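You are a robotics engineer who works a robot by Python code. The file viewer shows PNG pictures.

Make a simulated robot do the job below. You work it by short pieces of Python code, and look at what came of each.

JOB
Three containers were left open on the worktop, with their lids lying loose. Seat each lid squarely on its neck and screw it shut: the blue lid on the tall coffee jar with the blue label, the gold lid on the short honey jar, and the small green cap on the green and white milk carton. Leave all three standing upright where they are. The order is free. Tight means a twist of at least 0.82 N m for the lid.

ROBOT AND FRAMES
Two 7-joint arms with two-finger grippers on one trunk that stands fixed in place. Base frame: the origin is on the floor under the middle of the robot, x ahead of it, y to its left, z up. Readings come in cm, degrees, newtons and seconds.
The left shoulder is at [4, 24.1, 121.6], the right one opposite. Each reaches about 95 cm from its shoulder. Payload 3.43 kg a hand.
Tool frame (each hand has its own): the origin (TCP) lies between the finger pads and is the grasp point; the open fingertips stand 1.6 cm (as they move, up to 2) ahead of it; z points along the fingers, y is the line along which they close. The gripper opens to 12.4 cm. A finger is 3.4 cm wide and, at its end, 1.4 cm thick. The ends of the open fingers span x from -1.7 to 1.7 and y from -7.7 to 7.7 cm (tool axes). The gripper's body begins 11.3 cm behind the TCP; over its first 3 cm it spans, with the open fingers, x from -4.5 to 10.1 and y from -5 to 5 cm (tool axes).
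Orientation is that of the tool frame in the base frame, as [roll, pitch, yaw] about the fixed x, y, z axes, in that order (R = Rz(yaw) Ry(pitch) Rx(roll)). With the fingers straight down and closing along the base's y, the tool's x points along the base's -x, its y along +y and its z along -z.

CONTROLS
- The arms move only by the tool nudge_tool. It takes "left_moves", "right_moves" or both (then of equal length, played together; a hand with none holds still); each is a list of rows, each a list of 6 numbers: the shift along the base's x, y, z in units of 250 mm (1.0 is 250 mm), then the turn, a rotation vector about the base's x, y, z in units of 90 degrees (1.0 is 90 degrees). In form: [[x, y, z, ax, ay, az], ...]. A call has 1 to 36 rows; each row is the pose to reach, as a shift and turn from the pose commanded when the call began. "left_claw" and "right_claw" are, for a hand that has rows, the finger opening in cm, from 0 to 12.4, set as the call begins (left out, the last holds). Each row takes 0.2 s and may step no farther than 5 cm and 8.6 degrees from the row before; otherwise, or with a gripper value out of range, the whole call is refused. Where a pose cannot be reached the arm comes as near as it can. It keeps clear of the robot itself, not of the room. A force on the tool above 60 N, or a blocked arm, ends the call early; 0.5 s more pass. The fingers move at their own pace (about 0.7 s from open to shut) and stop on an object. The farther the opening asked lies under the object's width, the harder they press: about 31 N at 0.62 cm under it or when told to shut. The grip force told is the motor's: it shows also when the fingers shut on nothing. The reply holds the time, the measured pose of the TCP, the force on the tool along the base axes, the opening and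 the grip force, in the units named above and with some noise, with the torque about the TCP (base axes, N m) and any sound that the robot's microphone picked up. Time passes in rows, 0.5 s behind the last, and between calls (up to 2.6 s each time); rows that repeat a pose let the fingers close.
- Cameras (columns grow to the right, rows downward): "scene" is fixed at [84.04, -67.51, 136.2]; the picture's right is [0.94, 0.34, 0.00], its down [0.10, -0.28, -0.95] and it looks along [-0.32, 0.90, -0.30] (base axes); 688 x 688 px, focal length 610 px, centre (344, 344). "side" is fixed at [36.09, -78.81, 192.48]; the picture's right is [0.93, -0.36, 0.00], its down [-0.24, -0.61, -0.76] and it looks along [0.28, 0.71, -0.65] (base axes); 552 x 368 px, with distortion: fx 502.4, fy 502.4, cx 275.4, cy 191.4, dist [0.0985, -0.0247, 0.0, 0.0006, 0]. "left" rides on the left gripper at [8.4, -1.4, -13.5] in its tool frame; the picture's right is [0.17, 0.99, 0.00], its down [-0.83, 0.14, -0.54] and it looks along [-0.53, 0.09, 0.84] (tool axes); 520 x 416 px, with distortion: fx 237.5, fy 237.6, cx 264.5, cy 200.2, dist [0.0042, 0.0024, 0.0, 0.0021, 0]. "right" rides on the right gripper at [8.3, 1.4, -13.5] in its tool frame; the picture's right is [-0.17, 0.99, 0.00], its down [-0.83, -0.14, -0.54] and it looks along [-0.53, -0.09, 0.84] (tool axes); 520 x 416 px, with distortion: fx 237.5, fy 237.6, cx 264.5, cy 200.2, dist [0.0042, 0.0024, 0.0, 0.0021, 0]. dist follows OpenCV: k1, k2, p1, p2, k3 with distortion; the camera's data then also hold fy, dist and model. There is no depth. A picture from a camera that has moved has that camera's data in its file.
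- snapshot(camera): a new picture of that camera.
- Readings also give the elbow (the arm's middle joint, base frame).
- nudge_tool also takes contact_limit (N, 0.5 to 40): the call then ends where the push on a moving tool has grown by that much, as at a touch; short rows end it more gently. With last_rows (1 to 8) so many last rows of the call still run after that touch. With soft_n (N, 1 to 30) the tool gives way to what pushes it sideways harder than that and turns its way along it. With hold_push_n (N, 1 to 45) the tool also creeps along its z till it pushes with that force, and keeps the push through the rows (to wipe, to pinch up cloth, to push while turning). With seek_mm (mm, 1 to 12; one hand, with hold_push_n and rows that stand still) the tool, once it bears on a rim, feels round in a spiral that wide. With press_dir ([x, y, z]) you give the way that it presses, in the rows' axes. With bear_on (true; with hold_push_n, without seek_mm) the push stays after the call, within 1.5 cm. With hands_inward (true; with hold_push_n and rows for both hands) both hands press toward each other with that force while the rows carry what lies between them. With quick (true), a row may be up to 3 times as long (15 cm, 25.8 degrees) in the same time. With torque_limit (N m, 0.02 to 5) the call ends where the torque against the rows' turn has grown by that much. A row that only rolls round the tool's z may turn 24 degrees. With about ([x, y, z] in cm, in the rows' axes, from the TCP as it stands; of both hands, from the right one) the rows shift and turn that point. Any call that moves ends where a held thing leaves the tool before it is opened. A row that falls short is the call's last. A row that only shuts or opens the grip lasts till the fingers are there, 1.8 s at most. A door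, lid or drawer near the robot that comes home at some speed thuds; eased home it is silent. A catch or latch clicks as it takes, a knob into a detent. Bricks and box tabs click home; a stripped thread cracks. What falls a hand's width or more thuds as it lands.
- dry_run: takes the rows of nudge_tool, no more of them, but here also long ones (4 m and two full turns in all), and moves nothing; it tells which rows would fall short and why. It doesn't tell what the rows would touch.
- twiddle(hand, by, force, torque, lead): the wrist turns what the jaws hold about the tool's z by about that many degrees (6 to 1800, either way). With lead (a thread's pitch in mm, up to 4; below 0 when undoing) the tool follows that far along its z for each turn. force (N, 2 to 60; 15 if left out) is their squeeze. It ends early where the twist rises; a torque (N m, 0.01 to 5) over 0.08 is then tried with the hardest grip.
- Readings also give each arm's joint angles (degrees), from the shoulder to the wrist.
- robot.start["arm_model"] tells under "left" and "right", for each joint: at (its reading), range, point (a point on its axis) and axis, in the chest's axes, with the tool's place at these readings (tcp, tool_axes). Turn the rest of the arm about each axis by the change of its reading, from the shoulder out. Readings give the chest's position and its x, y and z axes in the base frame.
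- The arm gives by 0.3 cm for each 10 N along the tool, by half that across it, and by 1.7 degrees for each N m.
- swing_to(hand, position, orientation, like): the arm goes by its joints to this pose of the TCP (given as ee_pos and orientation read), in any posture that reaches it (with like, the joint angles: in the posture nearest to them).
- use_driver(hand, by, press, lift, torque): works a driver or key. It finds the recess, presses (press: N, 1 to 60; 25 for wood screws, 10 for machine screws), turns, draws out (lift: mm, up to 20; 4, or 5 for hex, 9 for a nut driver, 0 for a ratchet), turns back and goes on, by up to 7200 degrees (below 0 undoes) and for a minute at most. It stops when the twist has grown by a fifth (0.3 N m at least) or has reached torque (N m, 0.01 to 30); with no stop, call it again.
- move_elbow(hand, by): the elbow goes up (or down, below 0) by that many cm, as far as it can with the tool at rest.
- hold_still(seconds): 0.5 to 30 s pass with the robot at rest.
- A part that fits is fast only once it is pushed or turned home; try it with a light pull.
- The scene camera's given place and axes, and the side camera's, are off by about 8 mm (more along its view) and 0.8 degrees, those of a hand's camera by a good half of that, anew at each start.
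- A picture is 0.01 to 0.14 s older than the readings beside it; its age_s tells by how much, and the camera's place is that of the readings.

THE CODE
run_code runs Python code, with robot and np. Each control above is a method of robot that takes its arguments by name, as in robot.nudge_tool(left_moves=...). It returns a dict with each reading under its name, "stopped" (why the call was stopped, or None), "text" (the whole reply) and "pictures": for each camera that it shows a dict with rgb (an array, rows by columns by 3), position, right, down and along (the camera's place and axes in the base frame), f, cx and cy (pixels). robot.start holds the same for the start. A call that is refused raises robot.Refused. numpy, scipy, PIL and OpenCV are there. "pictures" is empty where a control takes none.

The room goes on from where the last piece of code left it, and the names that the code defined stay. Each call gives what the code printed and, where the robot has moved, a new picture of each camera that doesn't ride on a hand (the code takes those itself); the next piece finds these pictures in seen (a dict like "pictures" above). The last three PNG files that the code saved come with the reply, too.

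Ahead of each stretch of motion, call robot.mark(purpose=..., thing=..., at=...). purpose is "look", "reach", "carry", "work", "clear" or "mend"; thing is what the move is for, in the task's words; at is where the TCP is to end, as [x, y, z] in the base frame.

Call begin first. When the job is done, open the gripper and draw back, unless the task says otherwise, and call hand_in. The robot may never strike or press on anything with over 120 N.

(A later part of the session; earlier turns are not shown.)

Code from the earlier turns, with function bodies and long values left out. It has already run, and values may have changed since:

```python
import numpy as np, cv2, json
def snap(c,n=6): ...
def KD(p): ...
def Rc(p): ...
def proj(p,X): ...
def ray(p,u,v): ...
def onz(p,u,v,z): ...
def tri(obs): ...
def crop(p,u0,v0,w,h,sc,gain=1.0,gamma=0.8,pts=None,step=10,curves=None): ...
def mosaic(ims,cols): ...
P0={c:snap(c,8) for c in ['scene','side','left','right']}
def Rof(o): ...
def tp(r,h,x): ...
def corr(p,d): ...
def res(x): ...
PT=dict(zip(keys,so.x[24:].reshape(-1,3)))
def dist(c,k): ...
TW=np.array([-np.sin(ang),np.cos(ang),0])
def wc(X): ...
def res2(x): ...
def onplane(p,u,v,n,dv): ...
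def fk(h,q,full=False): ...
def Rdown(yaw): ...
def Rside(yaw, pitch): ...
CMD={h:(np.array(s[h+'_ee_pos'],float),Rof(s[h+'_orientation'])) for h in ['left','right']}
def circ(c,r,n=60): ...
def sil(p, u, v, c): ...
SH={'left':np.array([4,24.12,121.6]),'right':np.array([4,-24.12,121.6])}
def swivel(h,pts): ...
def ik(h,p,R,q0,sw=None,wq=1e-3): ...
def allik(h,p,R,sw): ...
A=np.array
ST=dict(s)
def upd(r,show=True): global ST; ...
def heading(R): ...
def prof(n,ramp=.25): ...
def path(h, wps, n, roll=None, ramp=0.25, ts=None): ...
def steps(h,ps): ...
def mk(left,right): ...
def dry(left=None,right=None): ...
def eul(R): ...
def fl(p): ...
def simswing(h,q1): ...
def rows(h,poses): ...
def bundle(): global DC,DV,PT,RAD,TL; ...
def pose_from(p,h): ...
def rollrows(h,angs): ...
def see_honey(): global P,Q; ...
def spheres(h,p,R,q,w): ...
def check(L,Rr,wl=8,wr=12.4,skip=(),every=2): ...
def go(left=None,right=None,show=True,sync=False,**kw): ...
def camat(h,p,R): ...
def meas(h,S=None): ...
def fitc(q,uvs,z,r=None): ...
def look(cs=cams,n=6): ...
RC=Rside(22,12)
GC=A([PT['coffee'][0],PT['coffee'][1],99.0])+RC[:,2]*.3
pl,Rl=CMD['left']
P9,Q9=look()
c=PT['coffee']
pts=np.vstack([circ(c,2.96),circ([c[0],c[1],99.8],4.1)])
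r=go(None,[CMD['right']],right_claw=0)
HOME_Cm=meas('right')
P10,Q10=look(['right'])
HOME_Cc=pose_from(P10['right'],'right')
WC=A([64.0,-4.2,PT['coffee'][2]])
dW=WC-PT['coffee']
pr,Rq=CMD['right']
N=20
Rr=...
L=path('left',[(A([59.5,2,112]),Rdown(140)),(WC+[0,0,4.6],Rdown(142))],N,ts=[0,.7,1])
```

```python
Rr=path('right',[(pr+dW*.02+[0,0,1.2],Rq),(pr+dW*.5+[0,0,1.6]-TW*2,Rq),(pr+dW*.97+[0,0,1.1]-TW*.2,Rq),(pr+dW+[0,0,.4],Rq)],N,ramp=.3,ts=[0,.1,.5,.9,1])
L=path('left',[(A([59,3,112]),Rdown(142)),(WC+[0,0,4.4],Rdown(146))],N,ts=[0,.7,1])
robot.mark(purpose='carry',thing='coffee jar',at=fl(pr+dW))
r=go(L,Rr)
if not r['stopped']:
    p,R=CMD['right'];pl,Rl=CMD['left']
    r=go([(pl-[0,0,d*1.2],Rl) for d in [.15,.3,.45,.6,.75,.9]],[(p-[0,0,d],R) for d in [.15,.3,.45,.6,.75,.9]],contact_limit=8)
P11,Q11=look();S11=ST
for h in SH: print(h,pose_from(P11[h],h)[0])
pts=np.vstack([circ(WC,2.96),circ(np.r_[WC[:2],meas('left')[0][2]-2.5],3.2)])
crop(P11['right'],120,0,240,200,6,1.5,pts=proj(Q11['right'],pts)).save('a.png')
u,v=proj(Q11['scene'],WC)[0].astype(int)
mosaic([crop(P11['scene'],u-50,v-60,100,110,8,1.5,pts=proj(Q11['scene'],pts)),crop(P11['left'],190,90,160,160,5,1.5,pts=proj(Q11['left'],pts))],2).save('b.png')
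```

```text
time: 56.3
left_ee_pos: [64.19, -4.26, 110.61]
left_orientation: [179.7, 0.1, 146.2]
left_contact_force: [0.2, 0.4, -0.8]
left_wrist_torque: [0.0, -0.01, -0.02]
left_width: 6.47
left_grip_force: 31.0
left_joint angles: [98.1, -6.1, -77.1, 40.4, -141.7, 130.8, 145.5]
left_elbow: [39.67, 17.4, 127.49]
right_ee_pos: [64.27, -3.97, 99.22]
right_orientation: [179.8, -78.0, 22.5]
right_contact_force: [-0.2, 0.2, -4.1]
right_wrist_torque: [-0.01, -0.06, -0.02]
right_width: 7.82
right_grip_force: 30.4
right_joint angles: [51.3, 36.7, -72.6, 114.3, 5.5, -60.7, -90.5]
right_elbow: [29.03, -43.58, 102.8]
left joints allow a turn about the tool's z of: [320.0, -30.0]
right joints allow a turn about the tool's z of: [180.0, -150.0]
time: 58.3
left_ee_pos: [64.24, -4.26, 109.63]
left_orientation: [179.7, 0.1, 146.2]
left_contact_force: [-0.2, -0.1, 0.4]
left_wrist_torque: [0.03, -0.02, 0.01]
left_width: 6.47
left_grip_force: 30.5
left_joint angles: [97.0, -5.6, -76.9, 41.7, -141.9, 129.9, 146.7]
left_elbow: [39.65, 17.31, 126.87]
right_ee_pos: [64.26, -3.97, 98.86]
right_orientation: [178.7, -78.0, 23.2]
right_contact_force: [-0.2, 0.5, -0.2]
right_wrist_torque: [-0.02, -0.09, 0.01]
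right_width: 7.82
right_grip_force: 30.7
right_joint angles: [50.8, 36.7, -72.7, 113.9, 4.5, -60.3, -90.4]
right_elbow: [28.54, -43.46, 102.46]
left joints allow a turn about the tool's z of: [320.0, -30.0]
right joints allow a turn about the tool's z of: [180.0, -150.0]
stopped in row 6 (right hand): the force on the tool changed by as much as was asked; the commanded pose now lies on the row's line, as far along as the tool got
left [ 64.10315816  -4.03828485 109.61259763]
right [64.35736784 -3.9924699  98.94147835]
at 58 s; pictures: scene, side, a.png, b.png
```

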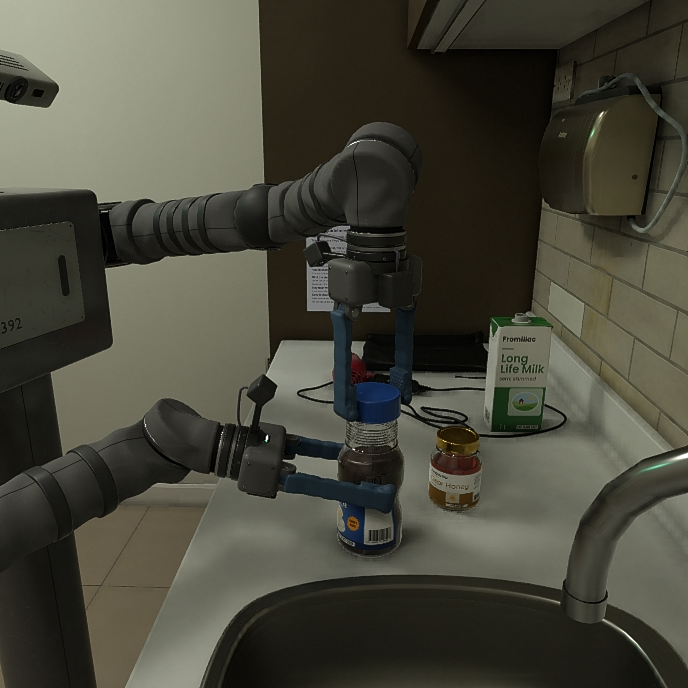

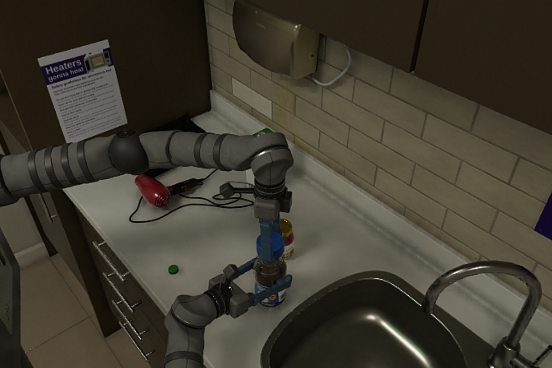

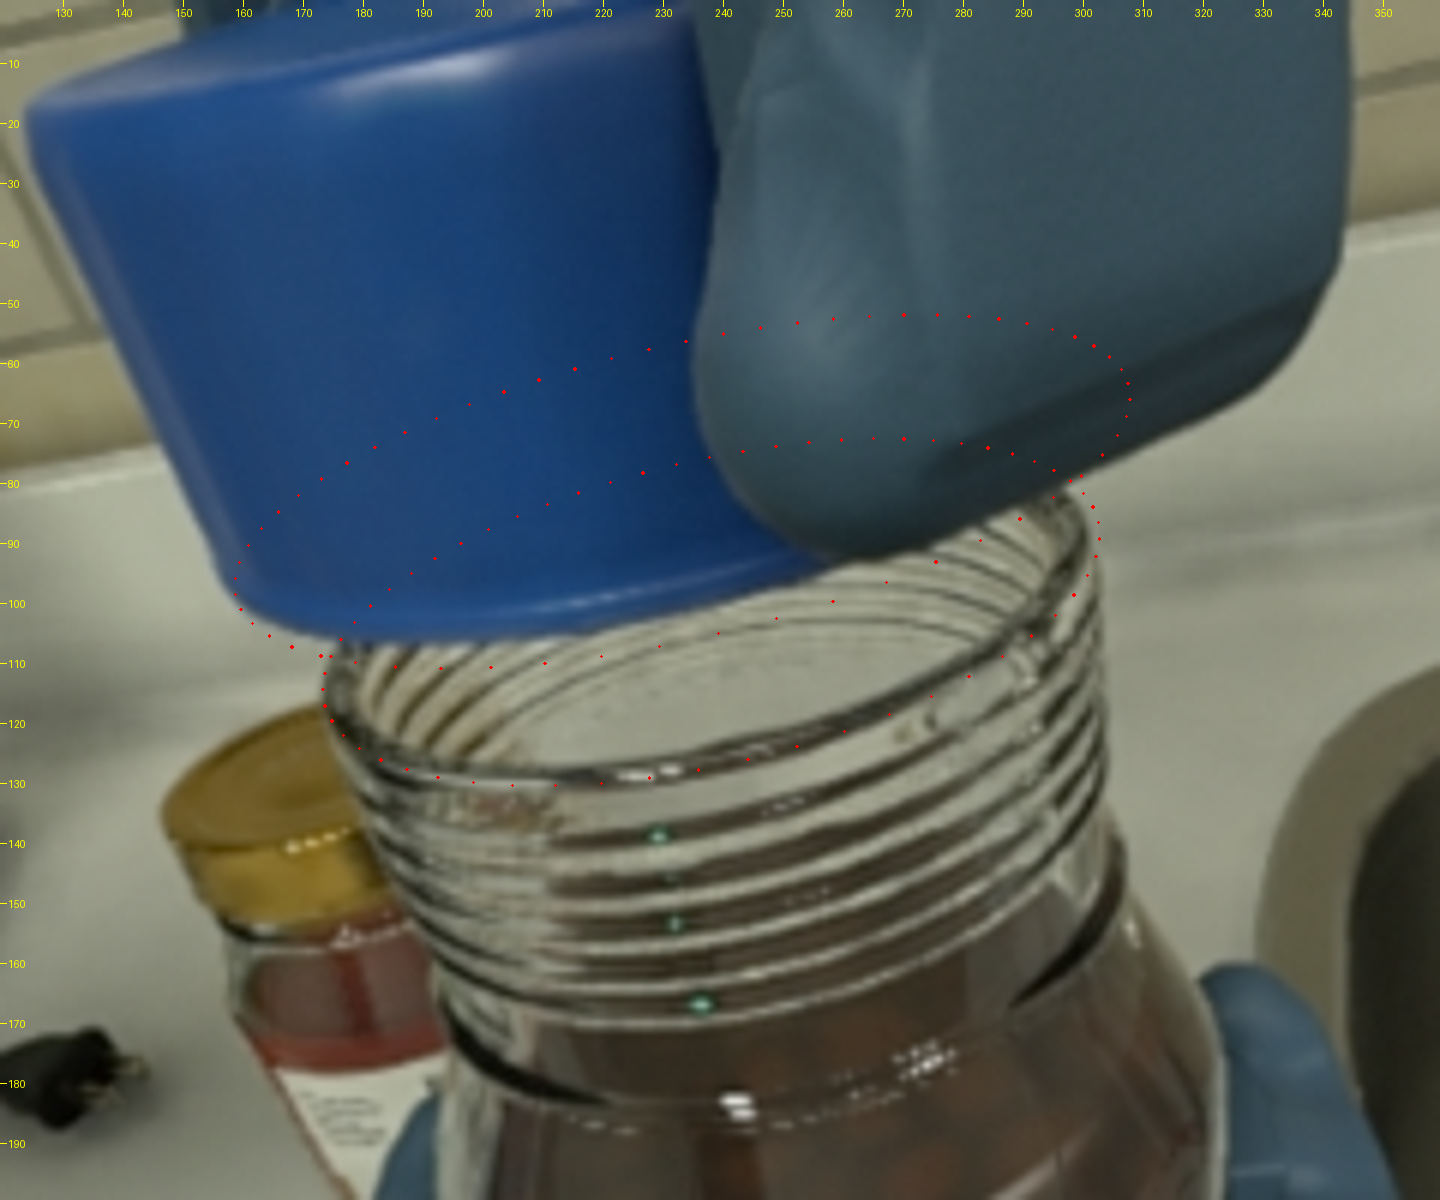

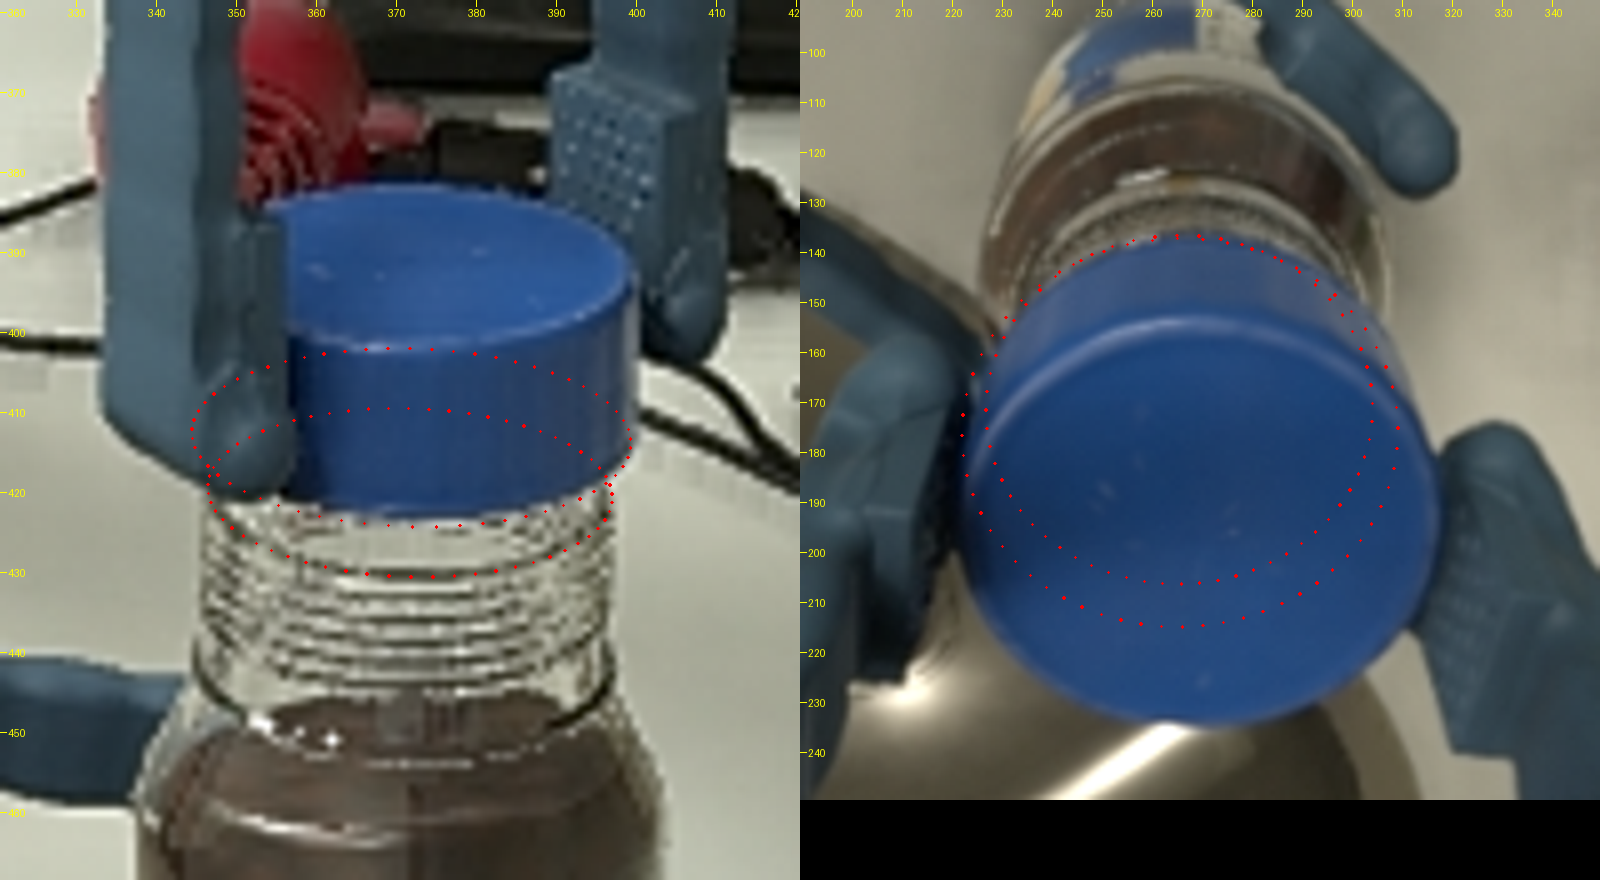

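```python
p,R=CMD['left']
robot.mark(purpose='carry',thing='blue lid',at=fl(p-[0,0,2.9]))
L=[(p+[-.07,-.07,-d],Rdown(146.2)) for d in [.4,.75,1.0,1.25,1.5,1.8,2.1,2.35,2.55,2.75,2.95,3.1,3.25,3.4,3.55]]
r=go(L,contact_limit=4)
def see_coffee():
    global P,Q
    P,Q=look();z=pose_from(P['left'],'left')[0][2]-2.4;print('lid bottom',z)
    pts=circ(np.r_[WC[:2],z],3.2);u,v=proj(Q['scene'],WC)[0].astype(int)
    mosaic([crop(P['left'],190,100,160,150,4,1.5),crop(P['right'],130,30,210,200,3,1.5,pts=proj(Q['right'],pts)),crop(P['scene'],u-50,v-45,100,100,6,1.5,pts=proj(Q['scene'],pts)),crop(P['right'],160,150,210,200,3,1.5)],2).save('a.png')
see_coffee()
```

```text
time: 61.4
left_ee_pos: [64.11, -4.36, 106.67]
left_orientation: [-179.8, -0.2, 146.2]
left_contact_force: [-0.4, 0.7, -0.8]
left_wrist_torque: [0.01, -0.02, 0.01]
left_width: 6.47
left_grip_force: 31.0
left_joint angles: [93.9, -4.9, -76.6, 43.7, -142.2, 127.7, 149.0]
left_elbow: [40.16, 18.0, 124.67]
right_ee_pos: [64.2, -4.1, 98.84]
right_orientation: [179.4, -78.0, 22.7]
right_contact_force: [-0.2, -0.6, -0.3]
right_wrist_torque: [-0.03, 0.01, -0.02]
right_width: 7.82
right_grip_force: 30.7
right_joint angles: [50.8, 36.7, -72.7, 114.1, 4.8, -60.4, -90.4]
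right_elbow: [28.54, -43.46, 102.46]
left joints allow a turn about the tool's z of: [330.0, -30.0]
stopped in row 13 (left hand): the force on the tool changed by as much as was asked; the commanded pose now lies on the row's line, as far along as the tool got
lid bottom 104.34565042680555
at 61 s; pictures: scene, side, a.png
```

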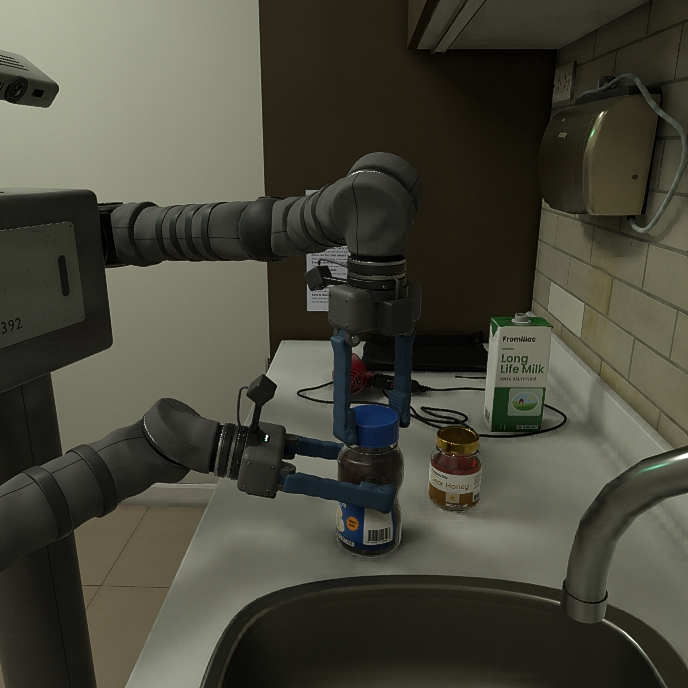

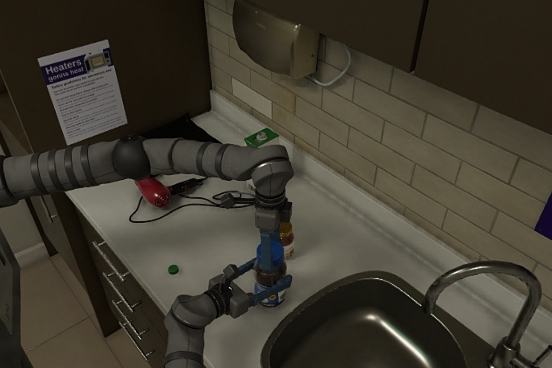

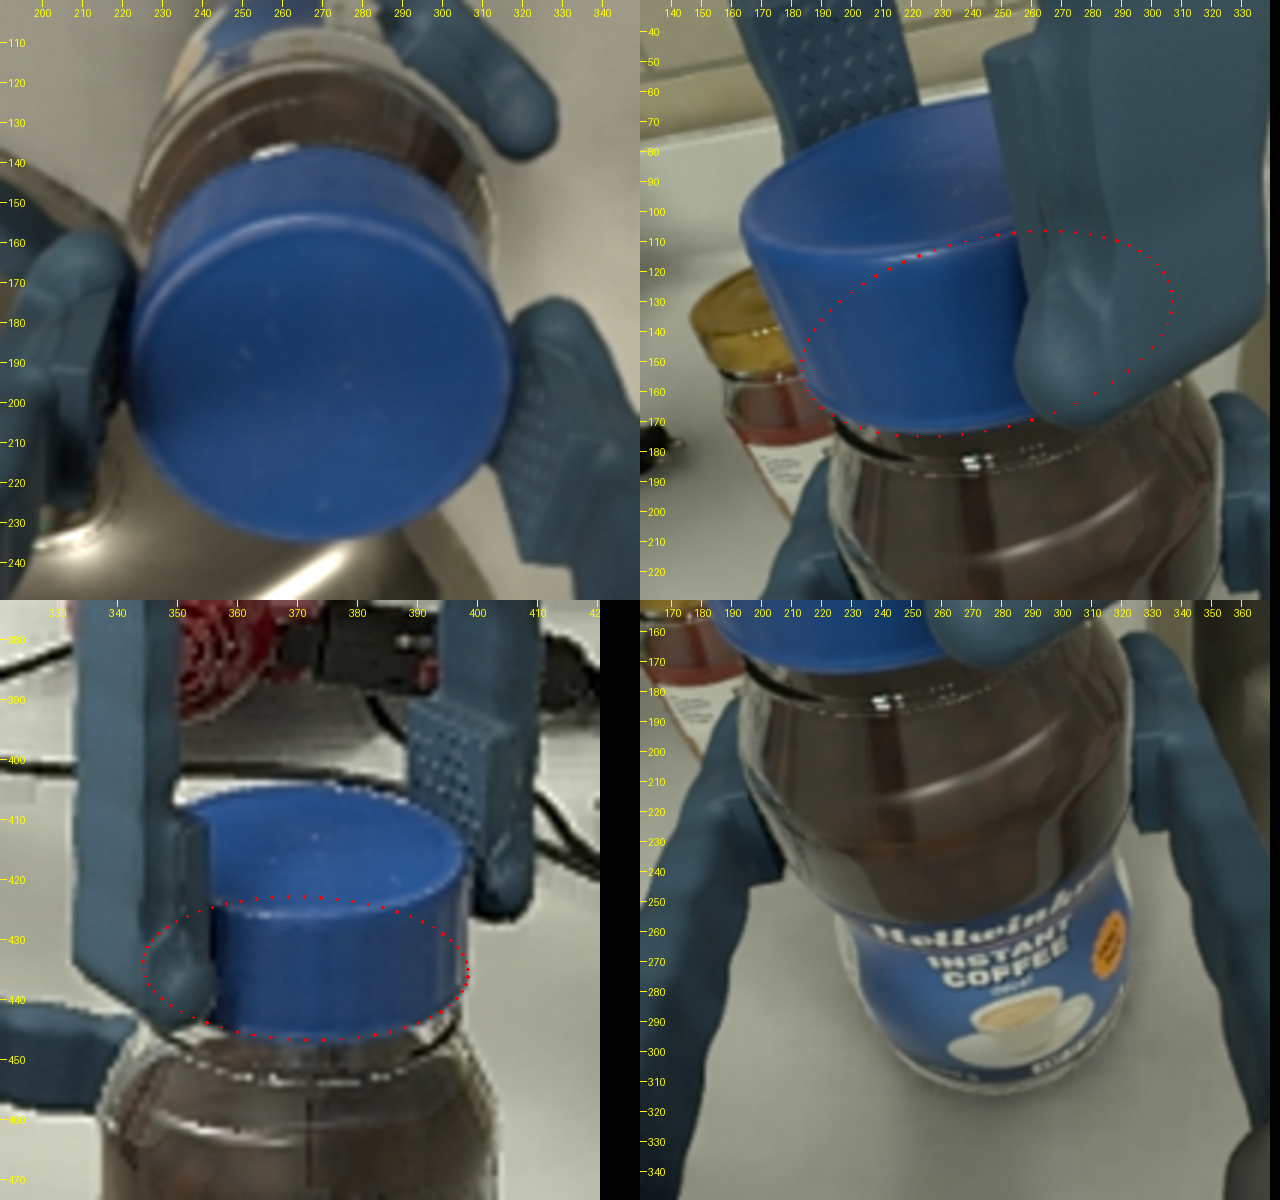

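```python
robot.mark(purpose='work',thing='blue lid',at=fl(CMD['left'][0]-[0,0,.35]))
r=go(rollrows('left',np.cumsum([4,10]+[15]*13+[10]+[6]*17)),hold_push_n=7,torque_limit=0.45)
see_coffee()
```

```text
time: 66.5
left_ee_pos: [63.99, -4.27, 106.42]
left_orientation: [179.4, 0.0, -106.3]
left_contact_force: [0.1, 0.9, -0.2]
left_wrist_torque: [0.08, 0.08, -0.73]
left_width: 6.43
left_grip_force: 29.3
left_joint angles: [103.8, -4.8, -102.5, 43.7, -106.6, 111.3, -95.5]
left_elbow: [39.39, 17.78, 129.47]
right_ee_pos: [64.19, -4.13, 98.86]
right_orientation: [-178.4, -78.1, 20.9]
right_contact_force: [0.2, -0.8, -3.5]
right_wrist_torque: [0.01, -0.01, 0.71]
right_width: 7.82
right_grip_force: 30.5
right_joint angles: [50.8, 37.1, -72.6, 114.0, 4.5, -59.2, -90.3]
right_elbow: [28.38, -43.6, 102.77]
left joints allow a turn about the tool's z of: [80.0, -270.0]
stopped in row 24 (left hand): the torque grew by the amount asked; the commanded pose is now the measured one
lid bottom 104.12829333496555
at 67 s; pictures: scene, side, a.png
```

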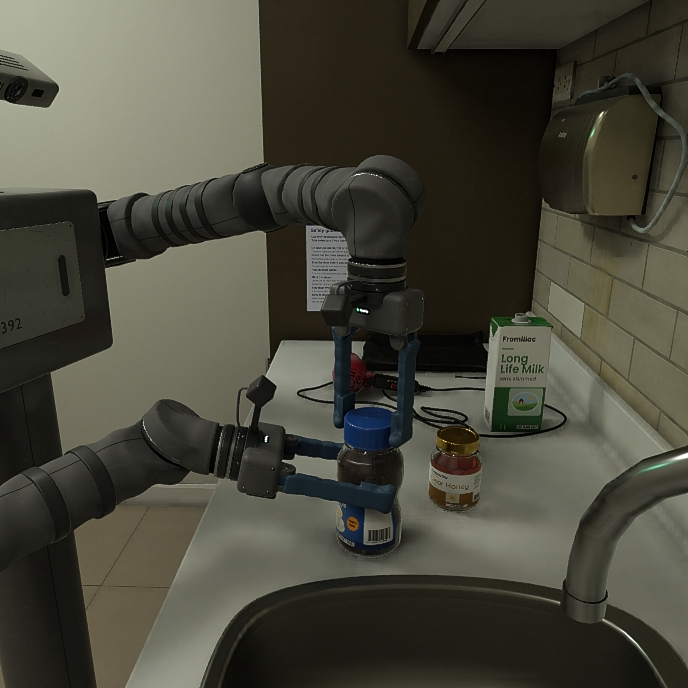

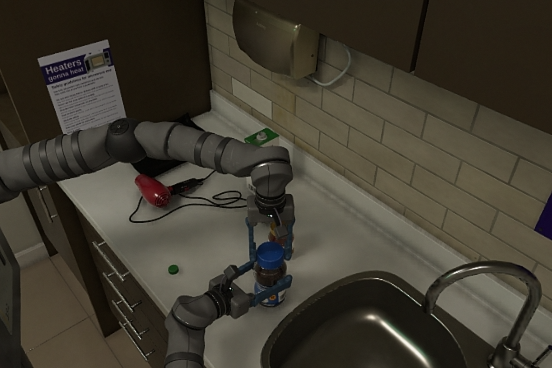

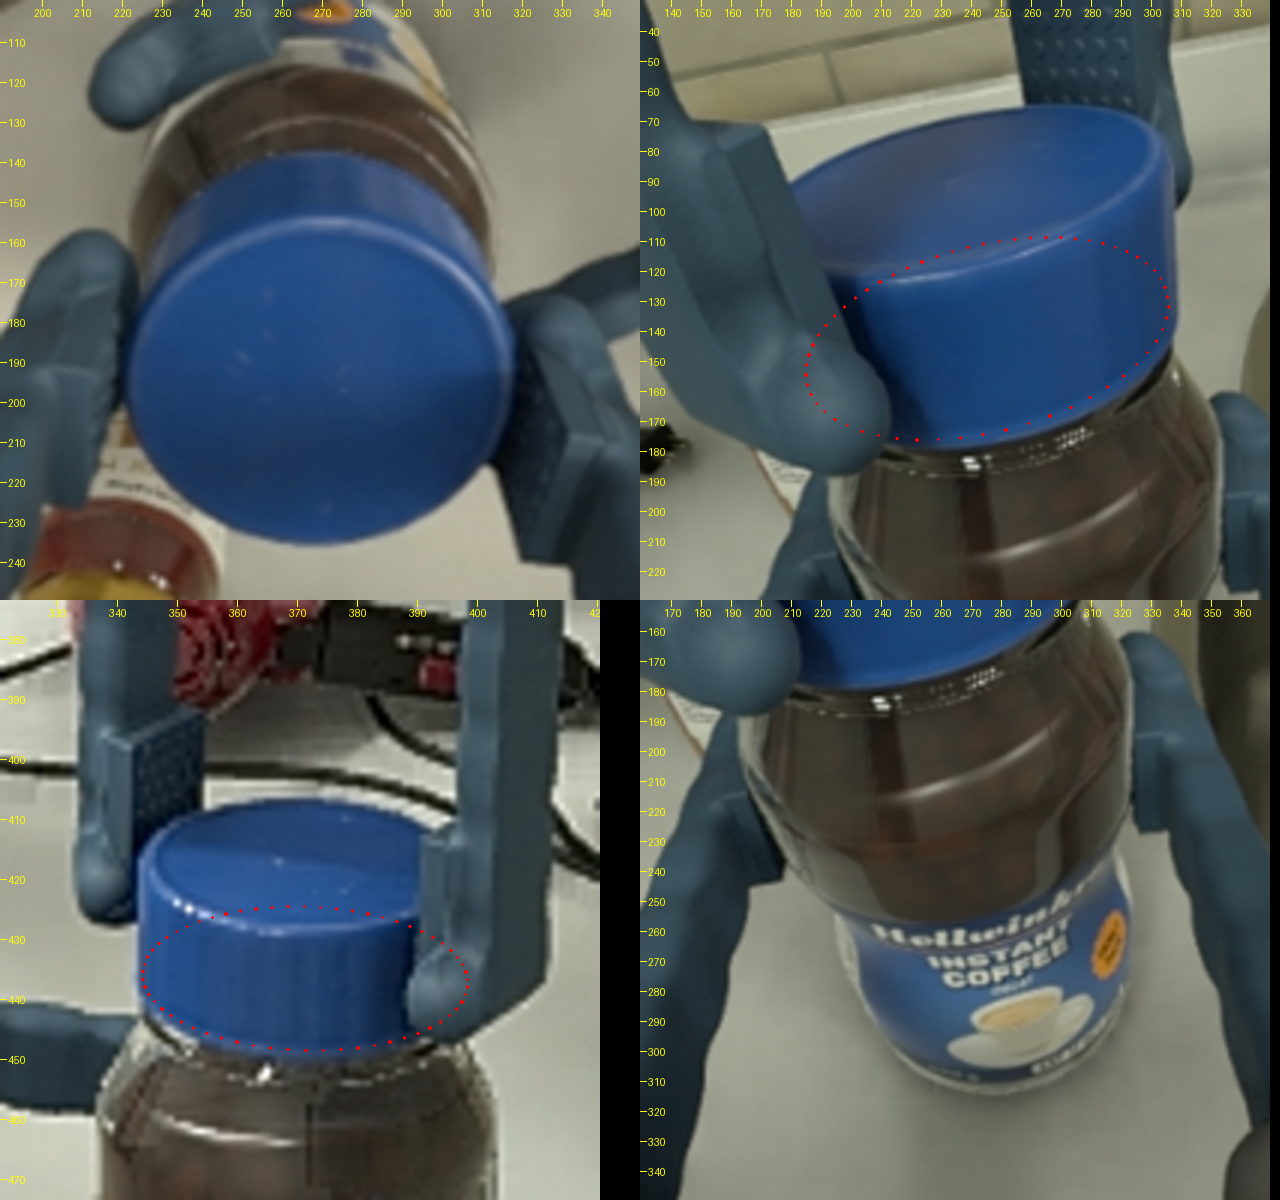

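```python
r=go(rollrows('left',[3,7,10.5,13.5,15.5]))
see_coffee()
```

```text
time: 68.7
left_ee_pos: [64.12, -4.29, 106.36]
left_orientation: [179.4, -0.2, -119.4]
left_contact_force: [-1.0, 0.9, -0.3]
left_wrist_torque: [-0.02, 0.05, 1.28]
left_width: 6.41
left_grip_force: 29.0
left_joint angles: [103.9, -5.3, -103.4, 42.7, -105.5, 110.8, -108.9]
left_elbow: [39.55, 17.37, 129.54]
right_ee_pos: [64.42, -4.25, 98.87]
right_orientation: [-179.5, -78.1, 19.9]
right_contact_force: [-0.3, -0.8, -2.6]
right_wrist_torque: [-0.07, -0.03, -1.28]
right_width: 7.82
right_grip_force: 30.5
right_joint angles: [50.1, 35.9, -72.0, 114.0, 4.6, -62.8, -89.4]
right_elbow: [28.74, -43.04, 102.26]
left joints allow a turn about the tool's z of: [60.0, -290.0]
lid bottom 104.1202597830891
at 69 s; pictures: scene, side, a.png
```

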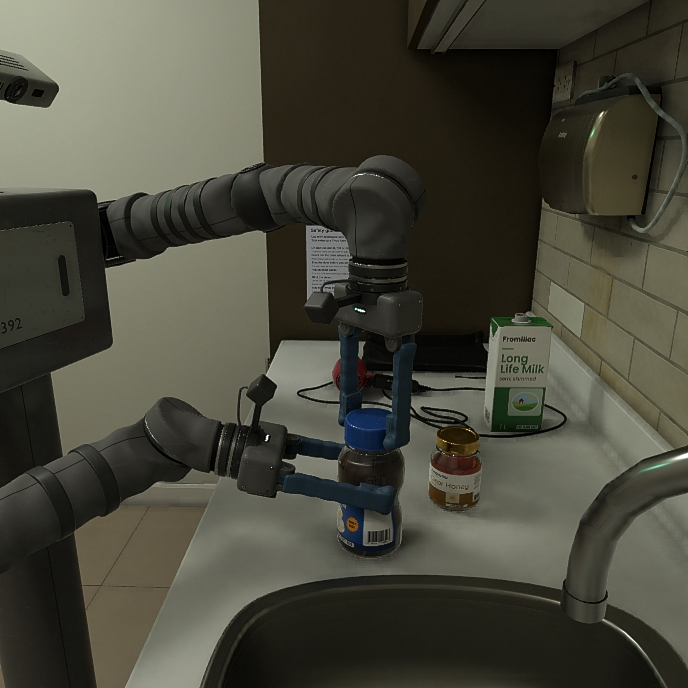

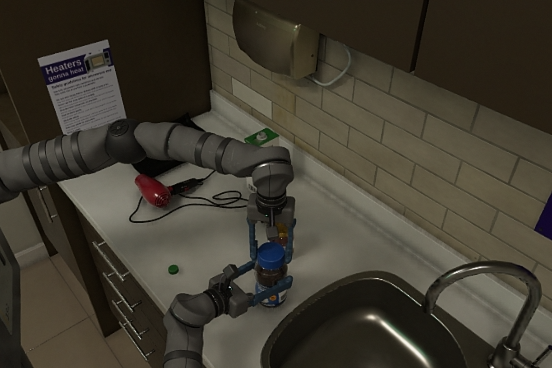

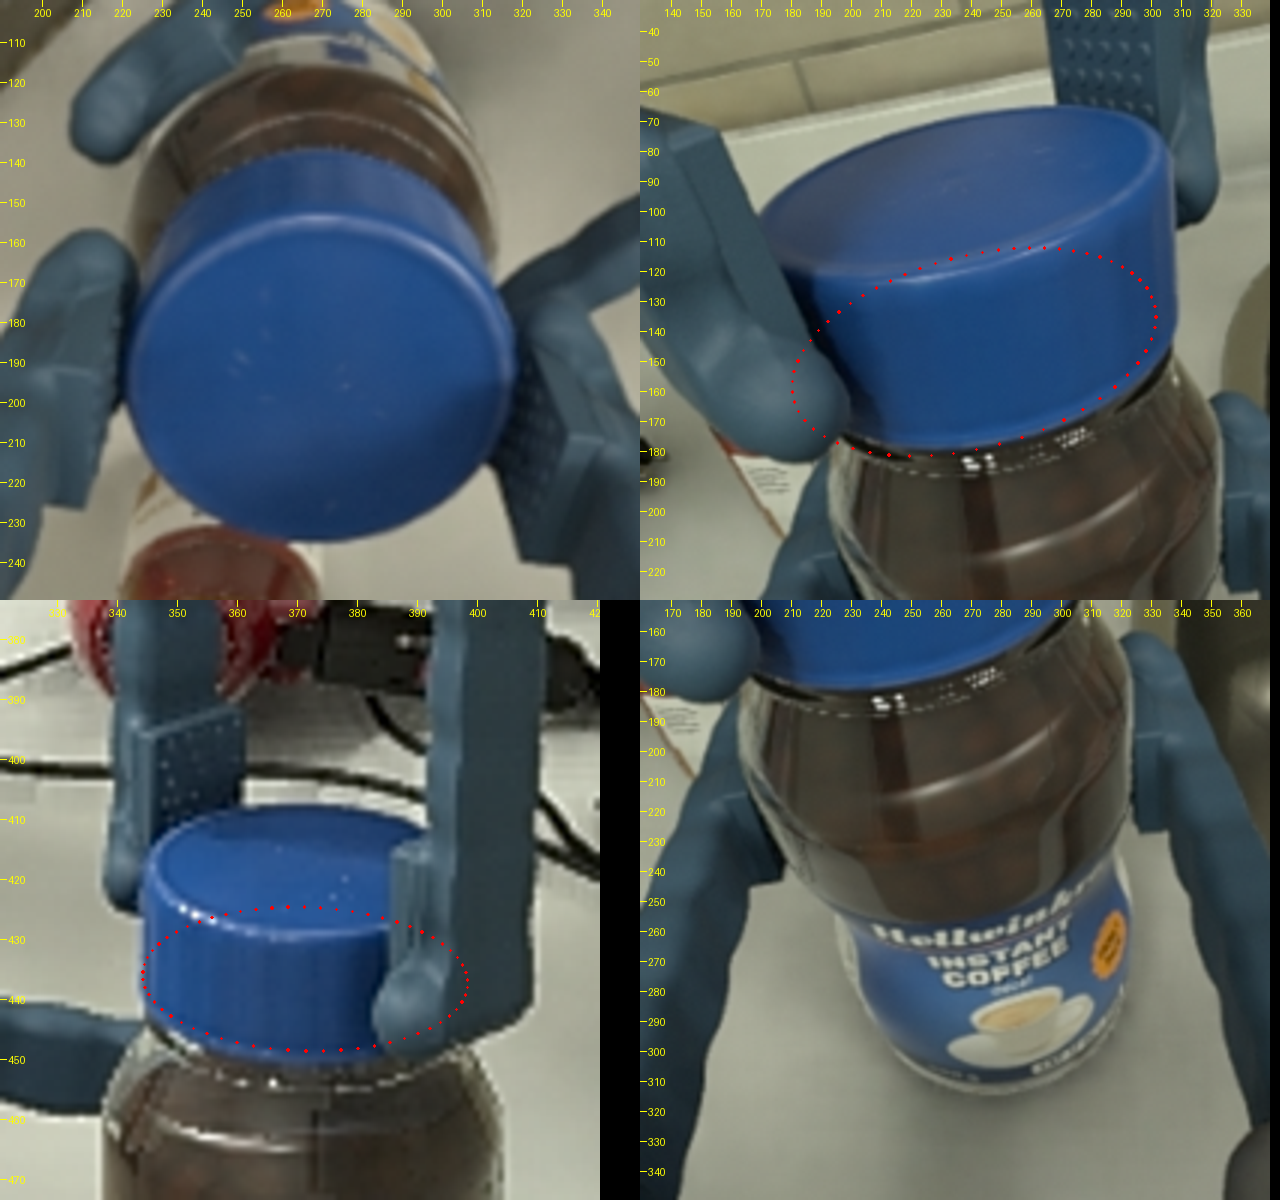

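```python
robot.mark(purpose='clear',thing='blue lid',at=[57,14,120])
r=go([CMD['left']],left_claw=10,show=False,sync=True);print(r['left_width'],r['right_ee_pos'],r['right_orientation'],r['right_mean force'],r['stopped'])
pl,Rl=CMD['left'];pr,Rq=CMD['right'];hp,hR=HOME_Cm;d=hp-pr;N=22
L=path('left',[(pl+[0,0,6],Rl),(A([58,14,119]),Rdown(-105))],18,ramp=.15);L+=[L[-1]]*(N-18)
Rr=path('right',[(pr+d*.01+[0,0,1.1],hR),(pr+d*.5+[0,0,1.6]-TW*2,hR),(pr+d*.97+[0,0,1.1]-TW*.2,hR),(hp+[0,0,.4],hR)],N,ramp=.4,ts=[0,.1,.5,.9,1])
dry(L,Rr);check(L,Rr,wl=10,wr=8.2,skip=[('right','coffee')],every=3)
print([(round(a[0][2],1),round(b[0][2],1)) for a,b in zip(L,Rr)][:8])
ym=np.degrees(np.arctan2(*((PT['D']-PT['A'])+(PT['C']-PT['B']))[1::-1]));MC=(PT['A']+PT['B']+PT['C']+PT['D'])/4;print(ym,MC)
RM=Rside(ym,12);GM=A([MC[0],MC[1],103.3])-RM[:,2]*.8
preM=GM-RM[:,2]*12
qM,e=ik('left',preM,RM,[54,44,-60,110,15,-85,-82],55);print(qM.round(),e)
for yw in [20,10,0]:
    for sw in [45,65]:
        q,e=ik('left',A([56.3,15.3,103.4]),Rside(yw,12),qM,sw);print(yw,sw,q.round(),fk('left',q,True)[2][3].round())
```

```text
10.03 [64.38, -4.08, 98.76] [-178.8, -78.2, 21.4] [0.17, -0.09, -1.25] None
left 22 (np.float64(2.48), np.float64(1.91))
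right 22 (np.float64(3.18), np.float64(0.15))
every row is in reach
0 arms 3.6 {} low [104.6, 96.3] [-106.  111. -110.] [  4. -59. -90.]
3 arms 6.6 {} low [109.8, 97.2] [-109.  119. -117.] [  6. -60. -91.]
6 arms 6.4 {} low [112.5, 97.7] [-110.  122. -118.] [  7. -58. -92.]
9 arms 4.7 {'r-honey': 2.3} low [114.6, 97.9] [-108.  122. -113.] [  8. -46. -98.]
12 arms 9.0 {'r-honey': 3.6} low [116.0, 97.8] [-105.  121. -105.] [   7.  -33. -103.]
15 arms 14.8 {'r-honey': 3.6} low [116.7, 97.5] [-102.  118.  -98.] [   5.  -20. -107.]
18 arms 16.5 {'r-honey': 3.2} low [116.7, 97.0] [-102.  118.  -96.] [   3.  -15. -108.]
21 arms 16.6 {'r-honey': 3.1} low [116.7, 96.7] [-102.  118.  -96.] [   2.  -14. -107.]
[(np.float64(106.9), np.float64(98.8)), (np.float64(108.3), np.float64(99.0)), (np.float64(110.4), np.float64(99.3)), (np.float64(112.1), np.float64(99.7)), (np.float64(113.1), np.float64(99.9)), (np.float64(114.0), np.float64(100.0)), (np.float64(114.8), np.float64(100.1)), (np.float64(115.6), np.float64(100.2))]
20.700295872886596 [ 77.20802783  36.73321894 109.22807525]
[ 35.  43. -39. 120.  16. -96. -86.] 8.245509582346853e-05
20 45 [  35.   23.  -58.  127.   12. -129.  -71.] [25. 36. 94.]
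20 65 [  52.   30.  -76.  127.   36. -146.  -42.] [ 31.  40. 102.]
10 45 [  31.   28.  -53.  132.    8. -112.  -84.] [23. 39. 94.]
10 65 [  49.   37.  -72.  132.   22. -123.  -60.] [ 28.  44. 102.]
0 45 [ 25.  33. -45. 135.   8. -94. -96.] [19. 42. 94.]
0 65 [  43.   43.  -66.  135.   15. -102.  -75.] [ 25.  47. 102.]
at 70 s; pictures: scene, side
```

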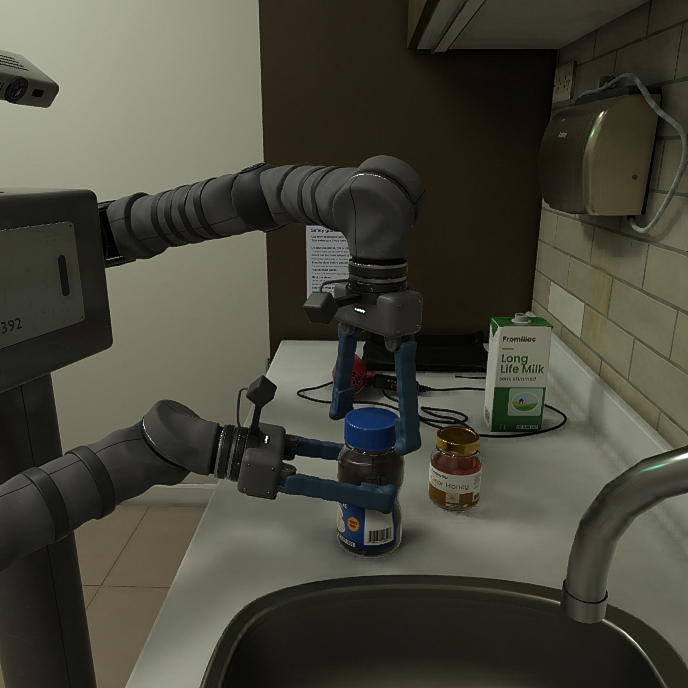

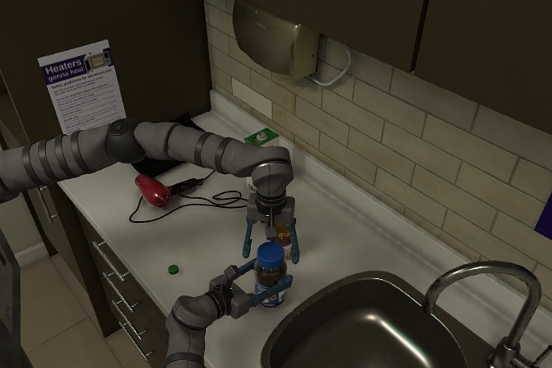

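```python
robot.mark(purpose='carry',thing='coffee jar',at=fl(hp))
r=go(L,Rr,show=False);print(r['right_ee_pos'],r['right_contact_force'],r['stopped'])
if not r['stopped']:
    p,R=CMD['right'];e=hp-meas('right')[0];e[2]=0
    r=go(None,[(p+e-[0,0,d],R) for d in [.15,.3,.45,.6,.75,.9]],contact_limit=6)
P12,Q12=look();print(pose_from(P12['right'],'right')[0],HOME_Cc[0])
mosaic([crop(P0['scene'],540,400,110,180,5,1.5),crop(P12['scene'],540,400,110,180,5,1.5),crop(P12['right'],150,40,190,290,3,1.5)],3).save('a.png')
for sw in [55,70]:
    qM,e=ik('left',preM+[0,0,2],RM,qM,sw);print(qM.round());simswing('left',qM)
```

```text
[89.77, 3.25, 99.37] [0.5, 0.6, -3.8] None
time: 76.3
left_ee_pos: [57.8, 14.29, 119.04]
left_orientation: [-179.9, -0.2, -105.1]
left_contact_force: [-0.6, -0.3, -0.1]
left_wrist_torque: [0.0, 0.0, -0.04]
left_width: 10.03
left_grip_force: 0.0
left_joint angles: [119.6, 25.7, -102.5, 76.1, -105.3, 120.0, -96.8]
left_elbow: [34.41, 37.38, 137.78]
right_ee_pos: [89.88, 3.2, 98.86]
right_orientation: [179.7, -78.2, 21.2]
right_contact_force: [0.3, 0.3, -1.1]
right_wrist_torque: [-0.04, -0.08, 0.01]
right_width: 7.82
right_grip_force: 30.7
right_joint angles: [70.2, 0.5, -76.1, 35.5, -2.6, -15.7, -99.7]
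right_elbow: [38.76, -21.73, 110.02]
right joints allow a turn about the tool's z of: [190.0, -160.0]
stopped in row 6 (right hand): the force on the tool changed by as much as was asked; the commanded pose now lies on the row's line, as far along as the tool got
[90.06787675  2.95211653 99.05189603] [89.9559995   3.06001091 98.93386111]
[ 37.  43. -39. 121.  19. -99. -87.]
0.0 [ 57.8  14.2 119. ] z [ 0. -0. -1.] x [-0.26 -0.97  0.  ] W [ 58.  14. 144.] E [ 34.  37. 138.]
0.1 [ 58.6   6.3 115.2] z [ 0.03 -0.3  -0.95] x [-0.49 -0.84  0.25] W [ 58.  14. 139.] E [ 36.  38. 134.]
0.2 [ 58.1  -1.8 114.9] z [ 0.04 -0.62 -0.79] x [-0.61 -0.64  0.47] W [ 57.  13. 134.] E [ 37.  39. 129.]
0.3 [ 57.9  -7.6 118.1] z [ 0.06 -0.86 -0.5 ] x [-0.64 -0.42  0.64] W [ 56.  14. 130.] E [ 37.  40. 125.]
0.4 [ 59.   -9.7 123.1] z [ 0.16 -0.97 -0.15] x [-0.62 -0.22  0.75] W [ 55.  14. 127.] E [ 37.  41. 120.]
0.5 [ 62.   -7.5 127.5] z [ 0.35 -0.93  0.15] x [-0.56 -0.07  0.82] W [ 54.  15. 124.] E [ 36.  42. 116.]
0.6 [ 66.1  -1.6 129.4] z [ 0.58 -0.74  0.34] x [-0.48  0.02  0.88] W [ 52.  17. 121.] E [ 34.  43. 112.]
0.7 [ 69.7   6.6 127.5] z [ 0.81 -0.47  0.36] x [-0.37  0.08  0.93] W [ 50.  18. 119.] E [ 32.  44. 109.]
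0.8 [ 71.3  15.7 122.2] z [ 0.96 -0.17  0.23] x [-0.22  0.1   0.97] W [ 48.  20. 117.] E [ 29.  45. 105.]
0.9 [ 69.9  24.5 115.1] z [0.99 0.11 0.02] x [-0.03  0.1   1.  ] W [ 46.  22. 115.] E [ 26.  46. 103.]
1.0 [ 65.5  32.3 108. ] z [ 0.92  0.35 -0.21] x [0.19 0.07 0.98] W [ 43.  24. 113.] E [ 23.  48. 101.]
[  51.   51.  -57.  121.   25. -102.  -72.]
0.0 [ 57.8  14.2 119. ] z [ 0. -0. -1.] x [-0.26 -0.97  0.  ] W [ 58.  14. 144.] E [ 34.  37. 138.]
0.1 [ 58.9   7.5 115.4] z [ 0.04 -0.29 -0.96] x [-0.45 -0.86  0.24] W [ 58.  15. 139.] E [ 35.  39. 134.]
0.2 [ 59.1   0.5 114.9] z [ 0.06 -0.59 -0.8 ] x [-0.54 -0.7   0.47] W [ 57.  15. 135.] E [ 36.  40. 130.]
0.3 [ 59.4  -4.7 117.4] z [ 0.11 -0.83 -0.54] x [-0.56 -0.5   0.66] W [ 57.  16. 131.] E [ 36.  42. 127.]
0.4 [ 60.9  -6.7 121.5] z [ 0.22 -0.95 -0.23] x [-0.52 -0.31  0.79] W [ 55.  17. 127.] E [ 35.  43. 123.]
0.5 [ 63.8  -4.8 125.2] z [ 0.4  -0.91  0.05] x [-0.45 -0.15  0.88] W [ 54.  18. 124.] E [ 35.  44. 120.]
0.6 [ 67.6   0.5 126.6] z [ 0.63 -0.74  0.23] x [-0.36 -0.02  0.93] W [ 52.  19. 121.] E [ 33.  46. 116.]
0.7 [ 70.7   8.  124.7] z [ 0.84 -0.49  0.25] x [-0.25  0.07  0.97] W [ 50.  20. 119.] E [ 31.  47. 113.]
0.8 [ 71.8  16.6 120. ] z [ 0.97 -0.19  0.15] x [-0.13  0.11  0.99] W [ 48.  21. 116.] E [ 29.  48. 111.]
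0.9 [ 70.   24.9 113.8] z [ 1.    0.09 -0.03] x [0.02 0.11 0.99] W [ 46.  23. 115.] E [ 27.  50. 109.]
1.0 [ 65.5  32.3 108. ] z [ 0.92  0.35 -0.21] x [0.19 0.07 0.98] W [ 43.  24. 113.] E [ 24.  51. 107.]
at 76 s; pictures: scene, side, a.png
```

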